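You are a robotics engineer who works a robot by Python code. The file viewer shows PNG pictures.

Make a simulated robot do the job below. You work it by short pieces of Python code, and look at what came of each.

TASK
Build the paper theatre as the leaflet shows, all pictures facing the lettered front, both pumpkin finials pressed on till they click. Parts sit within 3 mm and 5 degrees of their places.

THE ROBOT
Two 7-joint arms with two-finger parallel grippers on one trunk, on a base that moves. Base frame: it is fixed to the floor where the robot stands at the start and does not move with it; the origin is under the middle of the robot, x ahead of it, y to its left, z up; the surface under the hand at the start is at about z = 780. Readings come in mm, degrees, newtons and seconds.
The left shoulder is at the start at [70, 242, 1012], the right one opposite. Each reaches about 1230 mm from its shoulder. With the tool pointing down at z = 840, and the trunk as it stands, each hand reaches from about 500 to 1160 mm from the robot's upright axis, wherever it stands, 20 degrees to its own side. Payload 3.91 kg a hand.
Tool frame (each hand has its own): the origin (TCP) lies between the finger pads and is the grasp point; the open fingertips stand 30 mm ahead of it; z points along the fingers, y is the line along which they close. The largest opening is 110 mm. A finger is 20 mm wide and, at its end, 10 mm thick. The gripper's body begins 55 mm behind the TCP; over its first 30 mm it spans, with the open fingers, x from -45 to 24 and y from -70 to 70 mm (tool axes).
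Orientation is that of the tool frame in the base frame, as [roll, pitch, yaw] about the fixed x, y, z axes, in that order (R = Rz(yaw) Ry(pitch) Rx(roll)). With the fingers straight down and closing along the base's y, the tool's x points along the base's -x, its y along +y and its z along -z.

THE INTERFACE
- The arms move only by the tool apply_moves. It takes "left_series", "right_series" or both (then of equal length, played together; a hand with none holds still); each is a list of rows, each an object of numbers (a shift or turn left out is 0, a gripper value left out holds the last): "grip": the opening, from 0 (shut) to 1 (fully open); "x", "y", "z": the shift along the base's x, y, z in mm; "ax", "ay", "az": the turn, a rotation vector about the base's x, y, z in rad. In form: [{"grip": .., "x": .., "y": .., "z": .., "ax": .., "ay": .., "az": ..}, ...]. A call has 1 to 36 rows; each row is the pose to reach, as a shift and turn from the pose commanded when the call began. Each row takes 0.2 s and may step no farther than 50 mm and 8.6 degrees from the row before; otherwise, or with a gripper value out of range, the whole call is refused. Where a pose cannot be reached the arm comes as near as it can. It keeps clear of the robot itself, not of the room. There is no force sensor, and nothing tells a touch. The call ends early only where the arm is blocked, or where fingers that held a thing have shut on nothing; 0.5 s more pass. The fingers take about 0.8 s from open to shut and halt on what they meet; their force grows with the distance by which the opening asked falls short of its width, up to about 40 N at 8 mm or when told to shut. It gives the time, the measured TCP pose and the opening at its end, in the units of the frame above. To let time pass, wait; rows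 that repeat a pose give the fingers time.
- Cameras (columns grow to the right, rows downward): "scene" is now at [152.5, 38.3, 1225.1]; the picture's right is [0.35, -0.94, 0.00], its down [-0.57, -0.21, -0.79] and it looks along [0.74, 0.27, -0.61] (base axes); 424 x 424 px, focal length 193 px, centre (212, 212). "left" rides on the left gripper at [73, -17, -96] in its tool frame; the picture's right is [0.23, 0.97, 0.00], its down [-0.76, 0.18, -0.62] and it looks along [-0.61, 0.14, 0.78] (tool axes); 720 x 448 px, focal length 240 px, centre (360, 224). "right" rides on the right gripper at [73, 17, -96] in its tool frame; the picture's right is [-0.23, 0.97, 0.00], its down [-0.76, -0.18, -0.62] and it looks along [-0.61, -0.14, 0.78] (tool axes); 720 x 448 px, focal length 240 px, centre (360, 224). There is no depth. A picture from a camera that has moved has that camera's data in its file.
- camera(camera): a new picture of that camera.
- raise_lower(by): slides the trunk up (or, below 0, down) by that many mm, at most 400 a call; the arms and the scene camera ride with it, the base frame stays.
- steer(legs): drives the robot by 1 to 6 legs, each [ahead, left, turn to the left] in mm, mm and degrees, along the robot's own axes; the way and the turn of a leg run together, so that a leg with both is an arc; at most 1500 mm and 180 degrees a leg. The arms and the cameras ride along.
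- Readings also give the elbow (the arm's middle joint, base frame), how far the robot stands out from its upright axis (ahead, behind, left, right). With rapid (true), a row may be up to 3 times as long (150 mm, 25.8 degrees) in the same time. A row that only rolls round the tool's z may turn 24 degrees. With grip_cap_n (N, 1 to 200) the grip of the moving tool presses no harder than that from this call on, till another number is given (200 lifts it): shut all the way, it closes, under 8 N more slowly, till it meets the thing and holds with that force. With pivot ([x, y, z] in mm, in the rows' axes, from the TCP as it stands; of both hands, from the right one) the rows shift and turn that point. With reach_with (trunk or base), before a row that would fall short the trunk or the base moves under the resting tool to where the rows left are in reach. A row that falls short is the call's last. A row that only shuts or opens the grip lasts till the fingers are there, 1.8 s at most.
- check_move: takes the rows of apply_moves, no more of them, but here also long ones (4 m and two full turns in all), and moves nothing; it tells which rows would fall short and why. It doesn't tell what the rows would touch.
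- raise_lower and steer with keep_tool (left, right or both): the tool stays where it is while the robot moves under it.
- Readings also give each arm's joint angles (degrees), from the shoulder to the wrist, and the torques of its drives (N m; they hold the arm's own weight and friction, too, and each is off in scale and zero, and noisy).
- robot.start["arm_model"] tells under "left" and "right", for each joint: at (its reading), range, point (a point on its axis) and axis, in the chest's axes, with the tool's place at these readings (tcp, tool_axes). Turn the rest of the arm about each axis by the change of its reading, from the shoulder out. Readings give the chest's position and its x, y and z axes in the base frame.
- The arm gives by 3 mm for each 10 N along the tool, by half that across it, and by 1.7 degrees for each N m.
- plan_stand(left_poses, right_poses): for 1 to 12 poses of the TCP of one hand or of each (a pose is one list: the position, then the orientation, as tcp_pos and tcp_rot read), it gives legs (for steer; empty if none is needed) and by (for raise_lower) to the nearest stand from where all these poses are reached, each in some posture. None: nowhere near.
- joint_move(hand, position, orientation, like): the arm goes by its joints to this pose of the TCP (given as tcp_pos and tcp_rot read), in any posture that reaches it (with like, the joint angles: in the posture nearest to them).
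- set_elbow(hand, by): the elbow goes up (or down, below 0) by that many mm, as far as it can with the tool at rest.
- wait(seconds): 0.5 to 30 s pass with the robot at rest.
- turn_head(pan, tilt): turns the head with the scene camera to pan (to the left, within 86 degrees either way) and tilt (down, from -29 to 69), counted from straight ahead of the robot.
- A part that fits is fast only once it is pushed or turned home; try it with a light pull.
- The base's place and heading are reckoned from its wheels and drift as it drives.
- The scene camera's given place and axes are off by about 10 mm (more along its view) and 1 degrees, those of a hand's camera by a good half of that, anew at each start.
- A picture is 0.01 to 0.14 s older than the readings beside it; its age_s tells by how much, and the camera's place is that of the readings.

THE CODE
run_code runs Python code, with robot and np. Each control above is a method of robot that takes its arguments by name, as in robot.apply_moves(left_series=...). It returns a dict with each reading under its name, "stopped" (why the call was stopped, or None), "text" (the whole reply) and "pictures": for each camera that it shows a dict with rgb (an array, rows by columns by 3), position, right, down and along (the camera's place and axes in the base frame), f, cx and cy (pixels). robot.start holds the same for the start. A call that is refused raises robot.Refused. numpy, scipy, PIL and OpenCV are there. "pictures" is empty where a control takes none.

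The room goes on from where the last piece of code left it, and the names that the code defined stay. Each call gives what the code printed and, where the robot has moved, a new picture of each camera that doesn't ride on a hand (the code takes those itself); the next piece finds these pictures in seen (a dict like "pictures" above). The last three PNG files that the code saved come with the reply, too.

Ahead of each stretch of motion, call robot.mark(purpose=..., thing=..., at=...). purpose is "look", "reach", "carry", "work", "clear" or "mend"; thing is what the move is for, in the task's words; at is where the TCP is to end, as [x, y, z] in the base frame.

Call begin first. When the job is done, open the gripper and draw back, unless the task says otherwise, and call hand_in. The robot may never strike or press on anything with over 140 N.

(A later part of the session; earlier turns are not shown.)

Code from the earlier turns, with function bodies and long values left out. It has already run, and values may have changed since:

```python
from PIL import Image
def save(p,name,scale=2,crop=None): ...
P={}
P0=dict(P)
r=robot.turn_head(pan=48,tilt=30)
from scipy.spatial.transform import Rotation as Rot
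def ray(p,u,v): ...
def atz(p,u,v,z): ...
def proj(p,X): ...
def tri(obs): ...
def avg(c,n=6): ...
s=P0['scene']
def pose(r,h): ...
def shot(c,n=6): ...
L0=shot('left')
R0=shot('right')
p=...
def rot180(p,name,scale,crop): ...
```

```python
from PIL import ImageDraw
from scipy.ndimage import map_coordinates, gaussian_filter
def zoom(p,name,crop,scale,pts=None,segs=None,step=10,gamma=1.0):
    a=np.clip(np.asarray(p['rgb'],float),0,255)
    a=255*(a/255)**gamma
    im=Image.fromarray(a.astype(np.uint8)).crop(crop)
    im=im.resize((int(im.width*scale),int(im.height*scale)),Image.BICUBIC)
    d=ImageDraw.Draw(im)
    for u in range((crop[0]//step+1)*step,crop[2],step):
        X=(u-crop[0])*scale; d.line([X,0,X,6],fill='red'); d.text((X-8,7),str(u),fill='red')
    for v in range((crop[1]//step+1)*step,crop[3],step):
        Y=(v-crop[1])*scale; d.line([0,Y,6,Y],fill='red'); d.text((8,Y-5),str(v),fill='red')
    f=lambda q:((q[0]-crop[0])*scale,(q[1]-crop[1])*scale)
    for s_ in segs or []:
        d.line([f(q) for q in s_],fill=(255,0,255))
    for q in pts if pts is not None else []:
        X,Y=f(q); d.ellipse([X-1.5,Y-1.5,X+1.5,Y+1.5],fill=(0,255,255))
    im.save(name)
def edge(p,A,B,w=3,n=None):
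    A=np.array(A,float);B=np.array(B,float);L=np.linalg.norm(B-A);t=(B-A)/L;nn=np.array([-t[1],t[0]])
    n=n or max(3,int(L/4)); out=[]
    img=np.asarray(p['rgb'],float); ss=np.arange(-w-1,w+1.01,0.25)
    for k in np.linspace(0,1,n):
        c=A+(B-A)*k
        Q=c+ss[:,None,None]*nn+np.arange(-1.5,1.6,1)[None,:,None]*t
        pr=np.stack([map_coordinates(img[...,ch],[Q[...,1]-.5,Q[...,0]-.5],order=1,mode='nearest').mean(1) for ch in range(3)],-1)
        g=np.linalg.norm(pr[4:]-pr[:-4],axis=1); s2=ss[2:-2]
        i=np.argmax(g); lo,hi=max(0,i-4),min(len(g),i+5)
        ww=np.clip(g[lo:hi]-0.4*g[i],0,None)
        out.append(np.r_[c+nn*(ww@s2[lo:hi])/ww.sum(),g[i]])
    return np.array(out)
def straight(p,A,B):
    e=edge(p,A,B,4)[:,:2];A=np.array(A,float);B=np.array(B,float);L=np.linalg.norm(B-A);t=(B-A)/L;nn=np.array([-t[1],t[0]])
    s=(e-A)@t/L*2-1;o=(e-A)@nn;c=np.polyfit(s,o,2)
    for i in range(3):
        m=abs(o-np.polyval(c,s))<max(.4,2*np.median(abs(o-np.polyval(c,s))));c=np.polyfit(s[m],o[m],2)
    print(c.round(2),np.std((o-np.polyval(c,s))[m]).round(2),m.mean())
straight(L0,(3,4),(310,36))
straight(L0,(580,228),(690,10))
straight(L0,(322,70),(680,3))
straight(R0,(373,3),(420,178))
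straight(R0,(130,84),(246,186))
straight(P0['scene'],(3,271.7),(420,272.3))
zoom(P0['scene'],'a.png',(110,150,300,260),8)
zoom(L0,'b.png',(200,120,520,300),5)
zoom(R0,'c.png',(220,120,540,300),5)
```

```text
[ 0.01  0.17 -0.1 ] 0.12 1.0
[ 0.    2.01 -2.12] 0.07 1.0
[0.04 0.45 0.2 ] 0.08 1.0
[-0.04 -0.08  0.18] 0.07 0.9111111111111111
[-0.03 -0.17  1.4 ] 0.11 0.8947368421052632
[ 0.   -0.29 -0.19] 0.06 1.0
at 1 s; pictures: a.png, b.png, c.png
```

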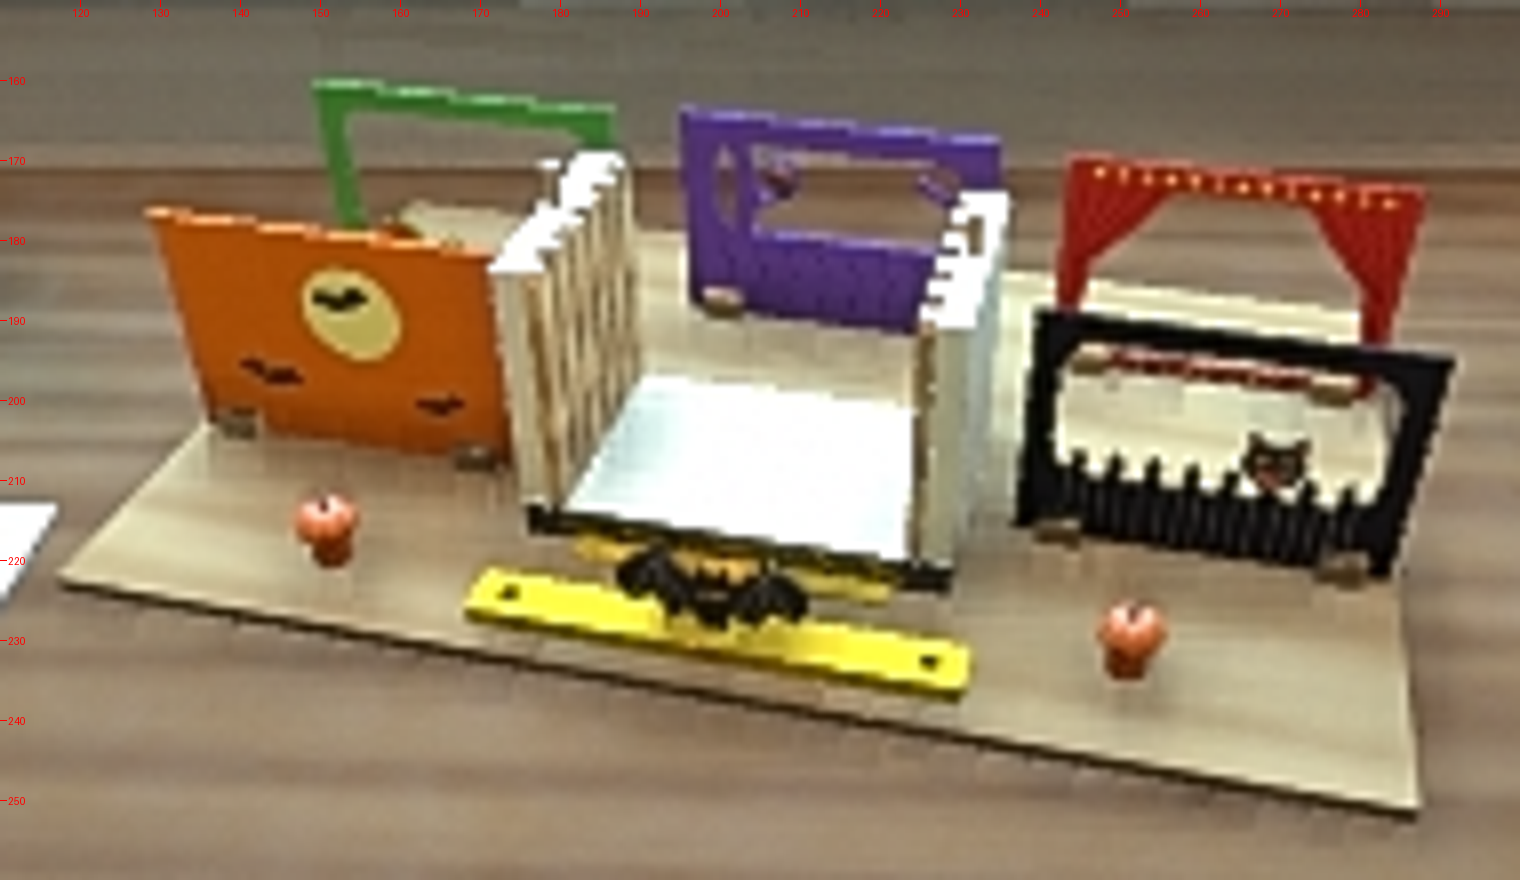

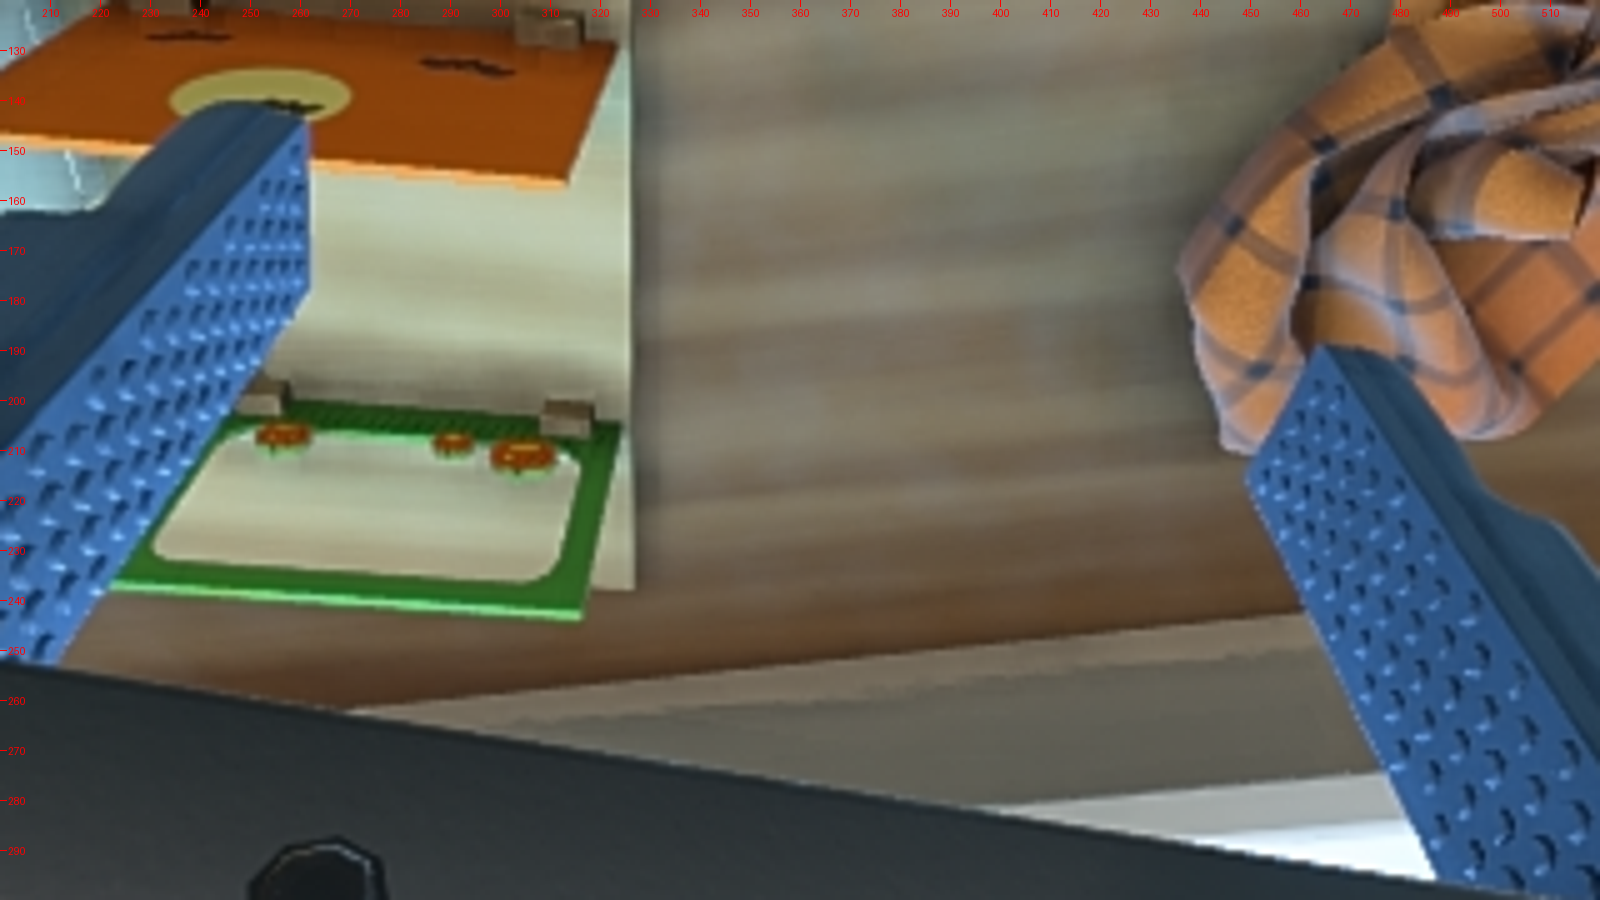

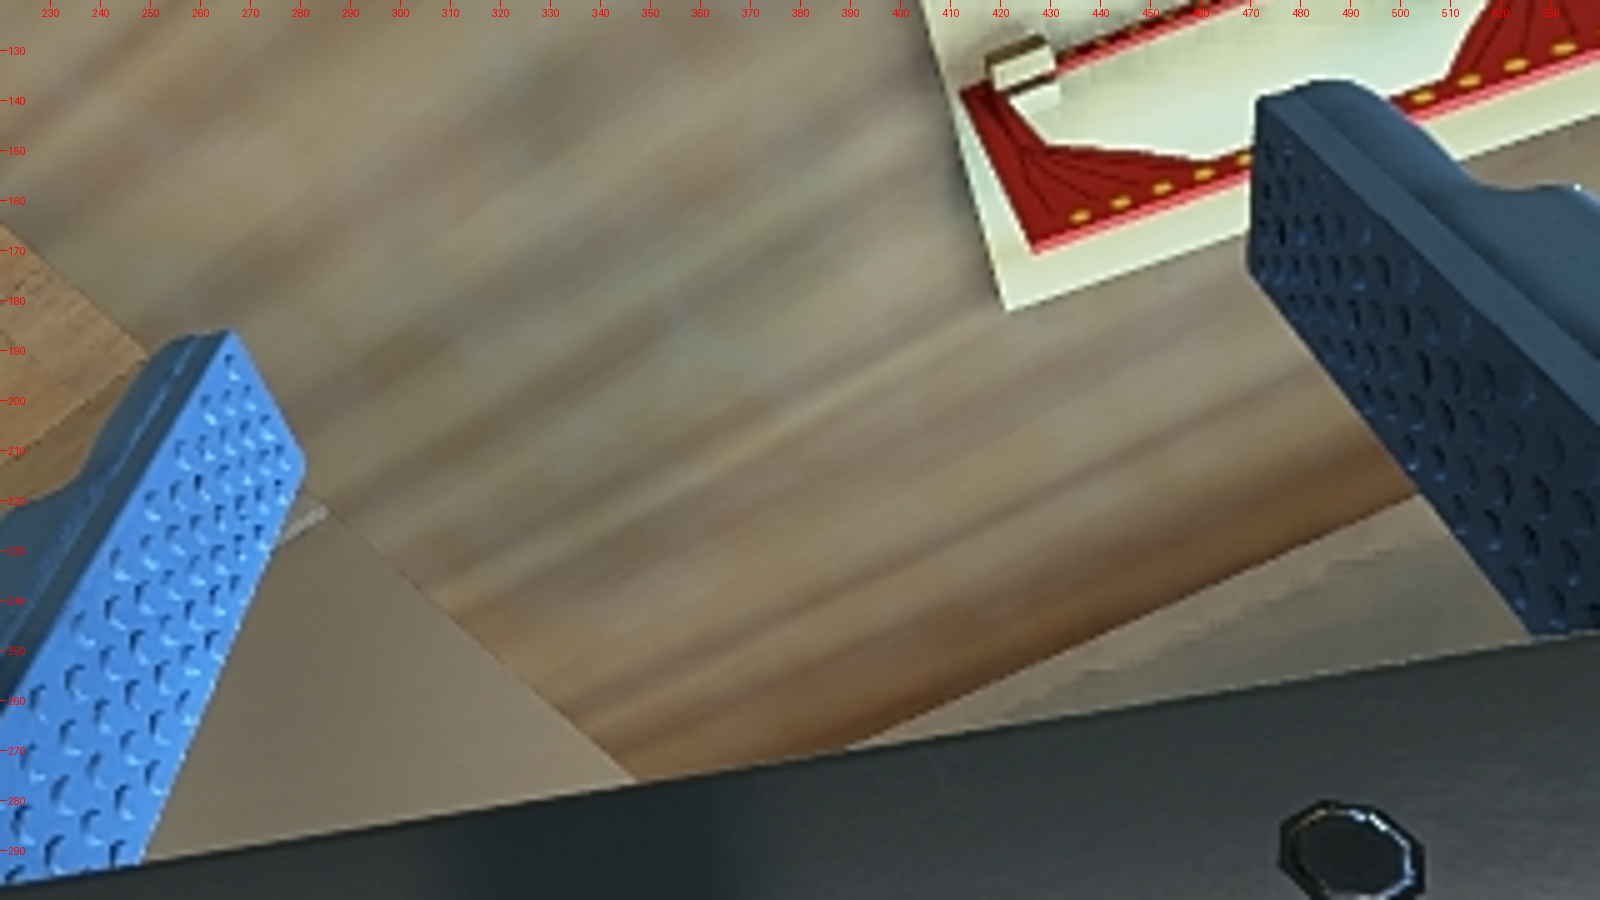

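```python
from scipy.optimize import least_squares
rlast=r
IM={'S0':dict(P0['scene'],cam='scene'),'S1':dict(P['scene2'],cam='scene'),'L0':L0,'R0':R0}
IM['S0']['r']=robot.start
for k in('S1','L0','R0'): IM[k]['r']=r
PR={}  # name:(prior,sigma)
for c,s_,a_ in(('scene',10,1),('left',6,.6),('right',6,.6)):
    for i,k in enumerate('xyz'):
        PR[c+'_t'+k]=(0,s_*(1.7 if k=='z' else 1));PR[c+'_r'+k]=(0,a_)
    PR[c+'_f']=(0,2)
PR.update(X=(700,50),Y=(260,50),Z=(783,10),yaw=(7,5),ba0=(-150,50),ba1=(170,50),bb0=(-283,50),bb1=(283,50),
 FW=(150,20),FH=(110,20),FT=(3,1),Fz=(0,.5),SD=(65,20),SW=(92,20),SH=(125,20),SF=(10,5),
 Ha=(-125,30),Hb=(0,30),Hy=(0,3),HL=(105,20),HW=(13,5),HT=(6,3),PB=(85,10),PH=(145,20),
 fx=(10,1),fy=(0,.7),fz=(30,1),pLa=(-110,30),pLb=(175,30),pRa=(-110,30),pRb=(-175,30),pz=(20,10))
for n,(a,b) in dict(O=(-25,205),G=(140,205),P=(140,0),R=(140,-205),K=(-25,-205)).items():
    PR[n+'a']=(a,40);PR[n+'b']=(b,40);PR[n+'y']=(0,2);PR[n+'l']=(0,.7)
V={k:v[0] for k,v in PR.items()}
def Rz(d):
    c,s=np.cos(np.radians(d)),np.sin(np.radians(d));return np.array([[c,-s,0],[s,c,0],[0,0,1]])
def B(v,a,b,z): return np.array([v['X'],v['Y'],v['Z']])+Rz(v['yaw'])@np.array([a,b,z],float)
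def flat(v,n,sa,sb,top):
    q=Rz(v[n+'y'])@[sa*v['FT']/2+top*v['FH']*np.radians(v[n+'l']),sb*v['FW']/2,0]
    return B(v,v[n+'a']+q[0],v[n+'b']+q[1],v['Fz']+top*v['FH'])
def head(v,a,b,z):
    q=Rz(v['Hy'])@[a,b,0];return B(v,v['Ha']+q[0],v['Hb']+q[1],z)
def cam(v,k):
    p=IM[k] if isinstance(k,str) else k;c=p['cam']
    R=np.stack([p['right'],p['down'],p['along']],1)
    t=p['position']+R@[v[c+'_tx'],v[c+'_ty'],v[c+'_tz']]
    R=R@Rot.from_rotvec(np.radians([v[c+'_rx'],v[c+'_ry'],v[c+'_rz']])).as_matrix()
    if isinstance(k,str) and k+'_dx' in v:
        t=t+[v[k+'_dx'],v[k+'_dy'],v[k+'_dz']];R=Rot.from_rotvec(np.radians([v[k+'_ax'],v[k+'_ay'],v[k+'_az']])).as_matrix()@R
    return dict(position=t,right=R[:,0],down=R[:,1],along=R[:,2],f=p['f']*(1+v[c+'_f']/100),cx=p['cx'],cy=p['cy'],rgb=p['rgb'])
def fing(v,k,h,sx,sy,z=None,out=0):
    rr=IM[k]['r'];t,R=pose(rr,h)
    return t+R@[sx*v['fx'],sy*(rr[h+'_grip_width']/2+v['fy']+out),v['fz'] if z is None else z]
def ev(v,e,k):
    return eval(e,dict(B=lambda *a:B(v,*a),F=lambda *a:flat(v,*a),H=lambda *a:head(v,*a),T=lambda *a:fing(v,k,*a),np=np),v)
OBS=[]
def add(k,conv,lst,s=.6):
    for e,X,Y in lst: OBS.append((k,e,compile(e,'','eval'),np.array(conv(X,Y)),s))
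add('L0',lambda X,Y:(340-X/4.5,260-Y/4.5),[("B(ba1,bb1,0)",60,99),("F('G',1,1,1)",107,72),("F('G',-1,1,0)",72,248),("F('O',1,1,1)",121,461),("F('O',-1,-1,1)",712,517),("F('O',-1,1,0)",76,589),("F('O',-1,-1,0)",527,629),
("B(-SD,SW,SH)",913,676),("B(-SD,SW,0)",627,770),("H(HW,HL,HT)",672,912),("H(-HW,HL,HT)",702,1011),("H(HW,-HL,HT)",1393,981),("H(-HW,-HL,HT)",1458,1087),("H(0,PB,HT)",740,963),("H(0,-PB,HT)",1371,1028),("F('R',1,1,1)",1208,139),("F('R',0,1,0)",972,312),("B(0,PB,PH)",893,424)])
add('R0',lambda X,Y:(720-X/4.5,200-Y/4.5),[("B(ba1,bb0,0)",1345,80),("F('R',1,-1,1)",1319,130),("F('R',1,1,1)",723,338),("F('R',-1,-1,0)",1385,275),("F('R',-1,1,0)",935,449),("F('P',1,-1,1)",591,360),("F('P',-1,-1,0)",832,460),("F('K',1,-1,1)",1453,670),("F('K',-1,-1,0)",1499,700),("B(SD,-SW,SH)",508,769),("B(SD,-SW,0)",864,766),("F('G',0,-1,0)",121,757)])
add('S0',lambda X,Y:(110+X/8,150+Y/8),[("B(ba0,bb1,0)",57,579),("B(ba0,bb0,0)",1420,808),("B(ba1,bb1,0)",403,202),("F('G',0,1,1)",313,79),("F('G',0,-1,1)",614,106),("F('O',0,1,1)",146,208),("F('O',-1,1,0)",208,424),("F('O',-1,-1,0)",511,463),("F('P',0,1,1)",679,106),("F('P',0,-1,1)",1000,138),("F('P',-1,1,0)",690,304),("F('R',0,1,1)",1068,155),("F('R',0,-1,1)",1426,191),("F('K',0,1,1)",1033,309),("F('K',0,-1,1)",1456,358),("F('K',-1,1,0)",1013,526),("F('K',-1,-1,0)",1391,579),
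("B(-SD,SW,SH)",490,268),("B(-SD,-SW,SH)",975,327),("B(SD,-SW,SH)",1011,195),("B(-SD,SW,0)",528,531),("B(-SD,-SW,0)",951,593),("H(HW,HL,HT)",482,567),("H(HW,-HL,HT)",970,647),("H(-HW,HL,0)",466,617),("H(-HW,-HL,0)",964,701),("H(0,PB,HT)",510,592),("H(0,-PB,HT)",930,661),("B(0,PB,PH)",549,163),("B(pLa,pLb,pz)",327,517),("B(pRa,pRb,pz)",1132,627)])
add('S1',lambda X,Y:(205+X/6,180+Y/6),[("B(ba0,bb1,0)",44,342),("B(ba0,bb0,0)",1240,972),("B(ba1,bb1,0)",324,140),("F('G',0,1,1)",288,44),("F('G',0,-1,1)",509,105),("F('O',0,1,1)",169,114),("F('P',0,1,1)",566,121),("F('P',0,-1,1)",859,204),("F('P',-1,1,0)",530,266),("F('R',0,1,1)",926,235),("F('K',0,1,1)",880,363),("F('K',-1,1,0)",800,537),("F('K',-1,-1,0)",1218,722),
("B(-SD,SW,SH)",403,212),("B(-SD,-SW,SH)",820,364),("B(SD,-SW,SH)",870,256),("B(-SD,SW,0)",372,409),("B(-SD,-SW,0)",727,574),("H(HW,HL,HT)",338,428),("H(HW,-HL,HT)",746,628),("H(0,PB,HT)",350,453),("H(0,-PB,HT)",703,629),("B(pLa,pLb,pz)",229,356),("B(pRa,pRb,pz)",918,673)])
add('L0',lambda X,Y:(340-X/4.5,260-Y/4.5),[("B(pLa,pLb,pz)",437,871)])
add('L0',lambda X,Y:(200+X/5,120+Y/5),[("T('left',1,-1)",309,116),("T('left',-1,-1)",310,292),("T('left',1,1)",1324,345),("T('left',-1,1)",1244,479)])
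add('R0',lambda X,Y:(220+X/5,120+Y/5),[("T('right',1,-1)",231,328),("T('right',-1,-1)",309,466),("T('right',1,1)",1256,97),("T('right',-1,1)",1247,270)])
def solve(show=True):
    keys=list(PR);x0=np.array([V.get(k,PR[k][0]) for k in keys],float);mu=np.array([PR[k][0] for k in keys]);sg=np.array([PR[k][1] for k in keys])
    def res(x):
        v=dict(zip(keys,x));C={k:cam(v,k) for k in {o[0] for o in OBS}}
        return np.concatenate([(proj(C[k],ev(v,c,k))-uv)/s for k,e,c,uv,s in OBS]+[(x-mu)/sg])
    o=least_squares(res,x0,loss='soft_l1',f_scale=2.5,x_scale=sg)
    V.update(zip(keys,o.x));sd=np.sqrt(np.diag(np.linalg.inv(o.jac.T@o.jac)))
    if show:
        print(' '.join(f'{k}={x:.2f}±{s:.1f}' for k,x,s in zip(keys,o.x,sd)))
        rr=o.fun[:2*len(OBS)].reshape(-1,2);print('rms',rr.std())
        for ob,q in zip(OBS,rr):
            if abs(q).max()>2: print(ob[0],ob[1],(q*ob[4]).round(1))
solve()
```

```text
scene_tx=-8.71±2.4 scene_rx=0.11±0.2 scene_ty=-6.55±2.9 scene_ry=-0.63±0.2 scene_tz=14.08±4.4 scene_rz=-0.85±0.1 scene_f=1.12±0.7 left_tx=-1.81±0.7 left_rx=0.02±0.2 left_ty=0.48±0.8 left_ry=-0.14±0.2 left_tz=13.57±2.1 left_rz=-0.25±0.1 left_f=-0.51±0.8 right_tx=-5.87±0.6 right_rx=-0.35±0.3 right_ty=5.35±0.9 right_ry=0.04±0.2 right_tz=13.21±2.1 right_rz=0.60±0.1 right_f=-0.49±1.0 X=688.31±1.1 Y=279.45±0.6 Z=786.51±2.6 yaw=8.55±0.2 ba0=-131.26±1.4 ba1=228.38±1.7 bb0=-281.26±1.0 bb1=279.50±1.5 FW=161.93±0.6 FH=112.32±0.8 FT=2.88±0.7 Fz=-0.10±0.5 SD=54.62±0.5 SW=95.12±0.5 SH=131.39±1.0 SF=10.00±5.0 Ha=-105.28±0.6 Hb=-6.09±0.6 Hy=-0.02±0.3 HL=103.24±0.4 HW=11.86±0.3 HT=8.35±1.0 PB=88.37±0.5 PH=151.28±1.3 fx=9.79±0.2 fy=0.26±0.6 fz=29.96±1.0 pLa=-90.03±1.0 pLb=170.72±1.0 pRa=-81.60±2.7 pRb=-170.84±1.2 pz=19.55±1.8 Oa=-9.54±1.0 Ob=195.62±0.6 Oy=-0.01±0.4 Ol=-0.29±0.4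 Ga=141.24±1.1 Gb=194.49±0.9 Gy=0.17±0.6 Gl=0.22±0.6 Pa=150.72±1.5 Pb=-0.93±0.8 Py=-0.16±0.9 Pl=-0.07±0.5 Ra=140.74±1.1 Rb=-195.92±0.7 Ry=0.08±0.4 Rl=1.07±0.4 Ka=-1.94±1.2 Kb=-196.23±0.6 Ky=0.57±0.7 Kl=-0.36±0.4
rms 0.47623469230807025
at 1 s; pictures: none, as the robot has not moved
```

```python
from scipy.interpolate import PchipInterpolator
C={k:cam(V,k) for k in IM}
print('leaf corner',tri([(C['S0'],246/3,436/3),(C['L0'],630/2,135/2),(C['S1'],625/3,507/3)]))
print(P0['left']['position'],L0['position'],P0['right']['position'],R0['position'])
CMD={}
for h in('left','right'):
    CMD[h]=dict(p=(np.array(robot.start[h+'_tcp_pos'])+np.array(r[h+'_tcp_pos']))/2,R=Rot.from_euler('xyz',[180,0,180],degrees=True),g=1.0)
def RD(yaw): return Rot.from_euler('xyz',[180,0,yaw],degrees=True)
def rounded(pts,rad):
    pts=[np.array(q,float) for q in pts];out=[pts[0]]
    rad=np.broadcast_to(rad,(max(1,len(pts)-2),))
    for i in range(1,len(pts)-1):
        a,b,c=pts[i-1:i+2];la,lc=np.linalg.norm(a-b),np.linalg.norm(c-b)
        ra=min(rad[i-1],la*(1 if i==1 else .5));rc=min(rad[i-1],lc*(1 if i==len(pts)-2 else .5))
        s,e=b+(a-b)/la*ra,b+(c-b)/lc*rc
        for t in np.linspace(0,1,21): out.append((1-t)**2*s+2*t*(1-t)*b+t*t*e)
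    out.append(pts[-1]);out=np.array(out)
    d=np.r_[0,np.cumsum(np.linalg.norm(np.diff(out,axis=0),axis=1))]
    return out,d
def sm(x): x=np.clip(x,0,1);return x*x*(3-2*x)
def trap(t,a=.3):
    t=np.clip(t,0,1);v=1/(1-a)
    return np.where(t<a,v*t*t/(2*a),np.where(t>1-a,1-v*(1-t)**2/(2*a),v*(t-a/2)))
def plan(h,pts,R=None,g=None,n=10,rad=40,rw=(0,1),gw=(0,.7),start=None):
    """poses along a rounded polyline; rw, gw: share of the time in which hand turns / fingers move"""
    c=start or CMD[h];o,d=rounded([c['p']]+list(pts),rad);R=R if R is not None else c['R']
    rv=(R*c['R'].inv()).as_rotvec();out=[]
    for i in range(1,n+1):
        t=i/n;s=float(trap(t))*d[-1]
        p=np.array([np.interp(s,d,o[:,j]) for j in range(3)])
        fr=float(trap((t-rw[0])/(rw[1]-rw[0]),.2))
        gg=None if g is None else c['g']+(g-c['g'])*float(np.clip((t-gw[0])/(gw[1]-gw[0]),0,1))
        out.append(dict(p=p,R=Rot.from_rotvec(rv*fr)*c['R'],g=c['g'] if gg is None else gg))
    return out
def rows(h,poses):
    c=CMD[h];out=[]
    for q in poses:
        d=q['p']-c['p'];a=(q['R']*c['R'].inv()).as_rotvec()
        out.append(dict(grip=float(np.clip(q['g'],0,1)),x=float(d[0]),y=float(d[1]),z=float(d[2]),ax=float(a[0]),ay=float(a[1]),az=float(a[2])))
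    return out
def check(**ps):
    print(robot.check_move(**{h+'_series':rows(h,q) for h,q in ps.items()})['text'])
LOG=[]
def go(left=None,right=None,**kw):
    global rlast
    ps={h:q for h,q in(('left',left),('right',right)) if q}
    rr=robot.apply_moves(**{h+'_series':rows(h,q) for h,q in ps.items()},**kw)
    rlast={k:v for k,v in rr.items() if k!='pictures'}
    if rr['stopped']: print('STOPPED',rr['text'])
    for h,q in ps.items():
        CMD[h]=dict(q[-1]);t,R=pose(rr,h)
        print(h,'t',rr['clock'],'pos',t,'err',(t-CMD[h]['p']).round(2),'roterr',np.degrees((Rot.from_matrix(R)*CMD[h]['R'].inv()).as_rotvec()).round(2),'w',rr[h+'_grip_width'],'\n  j',rr[h+'_joint angles'],'tq',rr[h+'_joint torques'],'elbow',rr[h+'_elbow'],'chest',rr['chest position'])
    LOG.append((rlast,{h:dict(CMD[h]) for h in CMD}))
    return rr
def snap(c,key=None,n=5):
    p=shot(c,n);p['r']=rlast;p['cmd']={h:dict(CMD[h]) for h in CMD}
    if key: IM[key]=p
    return p
YAW=V['yaw']+90
top=flat(V,'O',0,0,1);print(top)
pl=plan('left',[top+[0,0,185],top+[0,0,60]],RD(YAW),g=.3,n=15,rad=90,rw=(0,.9))
for q in pl: print(q['p'].round(),q['R'].as_euler('xyz',degrees=True).round(),round(q['g'],2))
check(left=pl)
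check(left=pl+[dict(p=x,R=RD(YAW),g=.3) for x in (top+[0,0,15],top+[0,0,185],B(V,40,0,297),B(V,40,0,137),B(V,150,0,127),B(V,150,0,290),B(V,141,195,127),B(V,141,195,297),B(V,-105,-6,31),B(V,-90,171,40))])
```

```text
leaf corner (array([ 522.89822892,  563.00755654, 1041.20472079]), [array([0.2, 0.6]), array([ 0. , -0.2]), array([-0. , -0.5])])
[ 495.4  583.2 1200.7] [ 495.2  583.6 1200.9] [ 694.3  -20.9 1208.5] [ 694.3  -20.8 1208.4]
[649.24685984 471.39956342 898.73359982]
[ 568.  598. 1103.] [180.   0. 179.] 0.93
[ 572.  592. 1102.] [180.   0. 174.] 0.87
[ 579.  580. 1100.] [180.   0. 168.] 0.8
[ 589.  565. 1098.] [180.   0. 160.] 0.73
[ 602.  546. 1095.] [180.   0. 152.] 0.67
[ 614.  526. 1090.] [180.   0. 145.] 0.6
[ 626.  508. 1081.] [180.   0. 137.] 0.53
[ 636.  492. 1066.] [180.   0. 130.] 0.47
[ 643.  480. 1047.] [180.   0. 122.] 0.4
[ 648.  474. 1024.] [180.   0. 115.] 0.33
[ 649.  472. 1001.] [-180.    0.  107.] 0.3
[649. 471. 983.] [180.   0. 102.] 0.3
[649. 471. 969.] [180.   0.  99.] 0.3
[649. 471. 961.] [180.   0.  99.] 0.3
[649. 471. 959.] [180.   0.  99.] 0.3
every row is in reach
every row is in reach
at 1 s; pictures: scene
```

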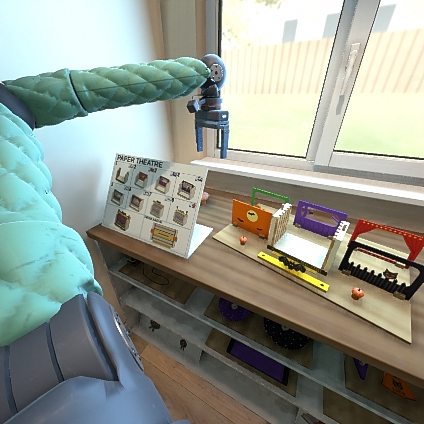

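```python
pl=plan('left',[top+[0,0,190],top+[0,0,65]],RD(YAW),g=.3,n=14,rad=90,rw=(0,.95))
robot.mark(purpose="reach",thing="orange moon flat",at=list(map(float,top+[0,0,15])))
rr=go(left=pl)
print(rr['text'], rr['pictures'].keys())
p=snap('left','L1');s=snap('scene','S2')
t,R=pose(rlast,'left');print(R.T@(p['position']-t),R.T@p['right'],R.T@p['along'])
def modelsegs(v,names='OGPRK'):
    S=[]
    for n in names:
        for sa in(-1,1): S.append([flat(v,n,sa,*q) for q in((-1,0),(-1,1),(1,1),(1,0),(-1,0))])
    for sb in(-1,1):
        S.append([B(v,a*v['SD'],sb*v['SW'],z*v['SH']) for a,z in((-1,0),(-1,1),(1,1),(1,0),(-1,0))])
        S.append([B(v,0,sb*v['PB'],v['SH']),B(v,0,sb*v['PB'],v['PH'])])
    S.append([head(v,a*v['HW'],b*v['HL'],v['HT']) for a,b in((-1,-1),(-1,1),(1,1),(1,-1),(-1,-1))])
    return S
c=cam(V,'L1')
zoom(p,'a.png',(0,0,720,330),2.2,segs=[proj(c,q) for q in modelsegs(V)],step=20)
save(s,'b.png',3)
```

```text
left t 5.2 pos [648.1 470.3 963.9] err [-1.15 -1.1   0.17] roterr [-0.01  0.1   0.05] w 33.1 
  j [-25.8, 116.6, 28.5, 114.1, 111.5, -80.4, -46.8] tq [21.51, 19.51, 18.46, -8.5, -0.19, 0.53, -0.29] elbow [209.0, 714.6, 1229.7] chest [10.0, 1.2, 1010.3]
clock: 5.2
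left_tcp_pos: [648.1, 470.3, 963.9]
left_tcp_rot: [-179.9, 0.0, 98.6]
left_grip_width: 33.1
left_joint angles: [-25.8, 116.6, 28.5, 114.1, 111.5, -80.4, -46.8]
left_joint torques: [21.51, 19.51, 18.46, -8.5, -0.19, 0.53, -0.29]
left_elbow: [209.0, 714.6, 1229.7]
right_tcp_pos: [767.9, -40.3, 1113.5]
right_tcp_rot: [-180.0, -0.1, -180.0]
right_grip_width: 109.9
right_joint angles: [97.3, 26.0, -67.2, 92.3, -82.0, 115.4, -110.7]
right_joint torques: [49.95, 0.05, 15.48, -2.8, 0.38, -0.25, 0.19]
right_elbow: [563.4, -448.9, 1090.5]
left joints allow a turn about the tool's z of: [120.0, -240.0]
trunk travel left (down, up): [-457.0, 483.0]
robot x, y, heading: [2.0, 0.9, 0.0]
stands out: [828.0, 270.0, 820.0, 540.0]
chest position: [10.0, 1.2, 1010.3]
chest axes: [[1.0, 0.0, -0.0089], [0.0, 1.0, -0.0028], [0.0089, 0.0028, 1.0]]
head pan, tilt: [48.0, 30.1] dict_keys([])
[ 72.20762953 -16.86038267 -97.5707217 ] [2.26283412e-01 9.74092191e-01 5.99890181e-04] [-0.60599075  0.14031194  0.7829563 ]
at 5 s; pictures: scene, a.png, b.png
```

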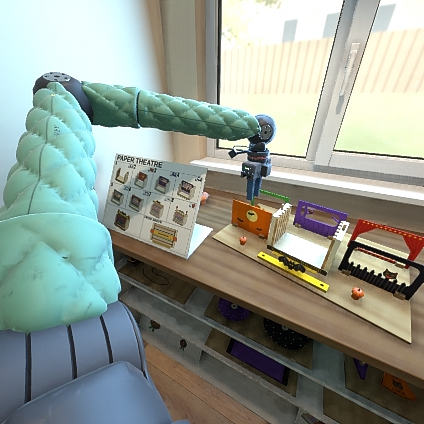

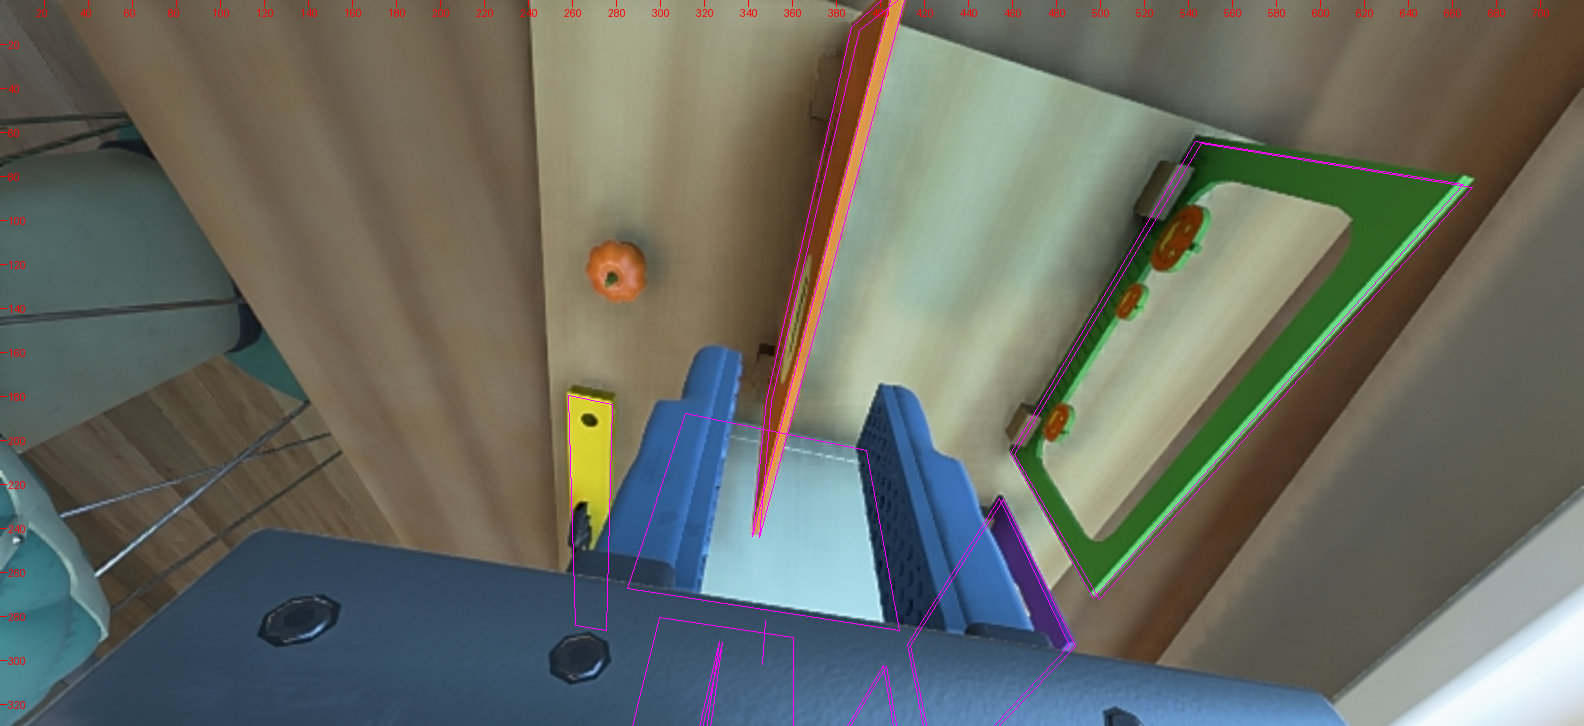

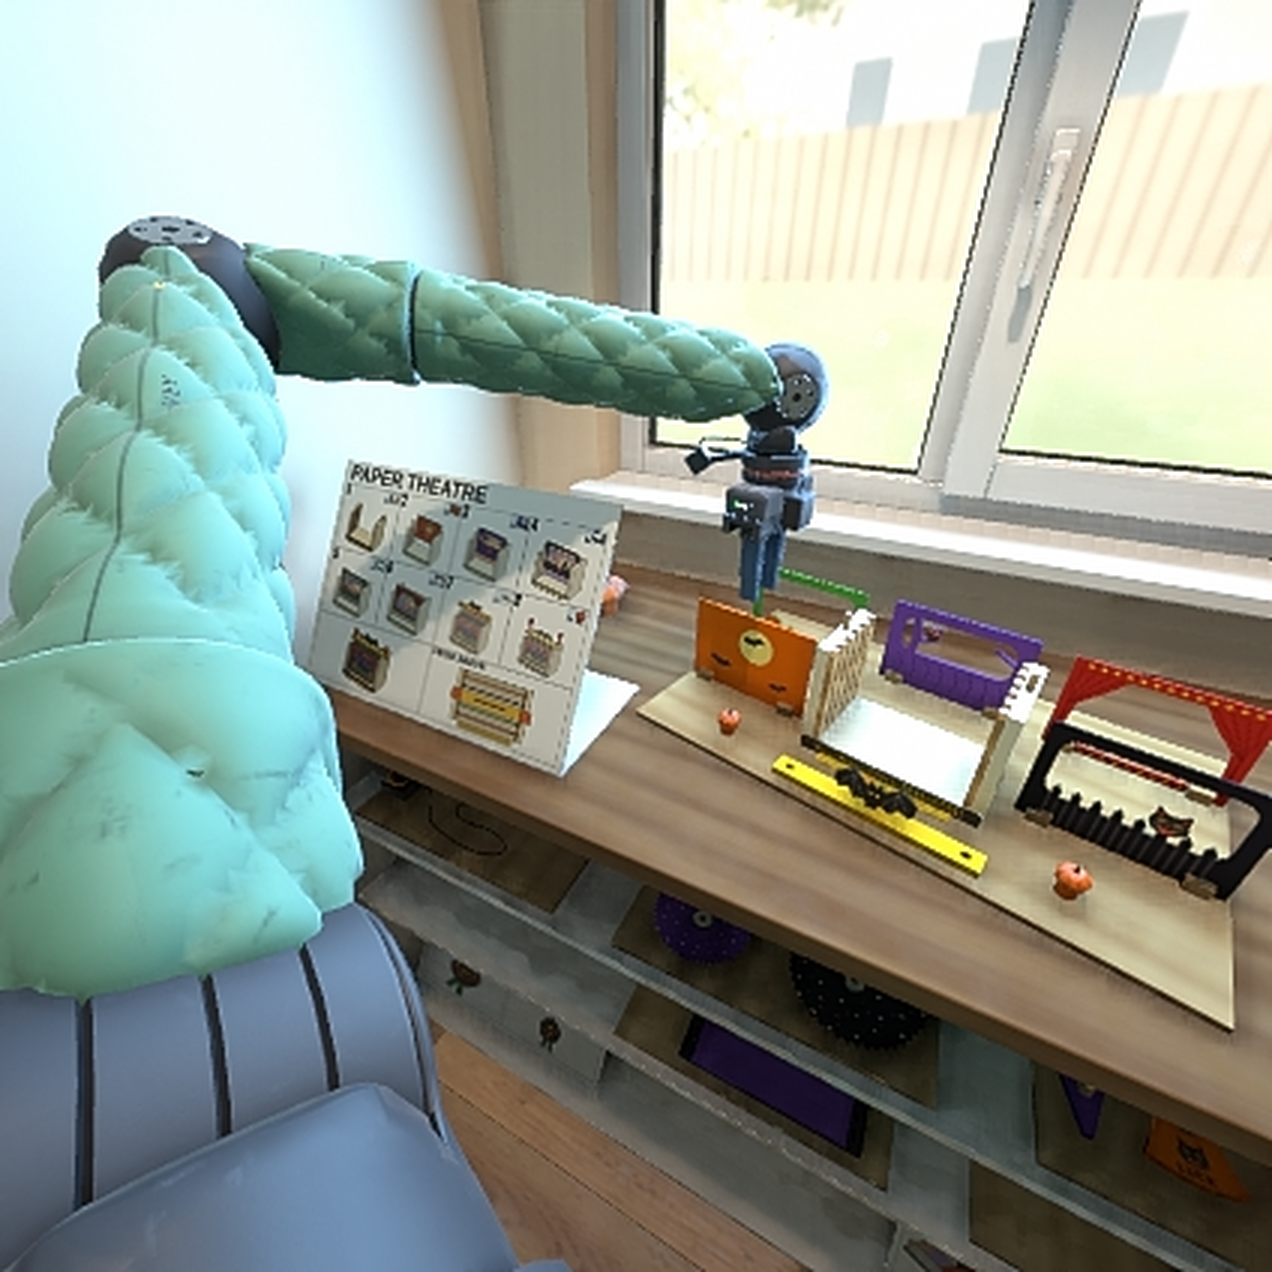

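```python
p=IM['L1']
zoom(p,'a.png',(230,90,450,290),7)
zoom(p,'b.png',(440,50,690,305),5.5)
zoom(IM['S2'],'c.png',(210,140,330,260),10)
```

```text
at 5 s; pictures: a.png, b.png, c.png
```

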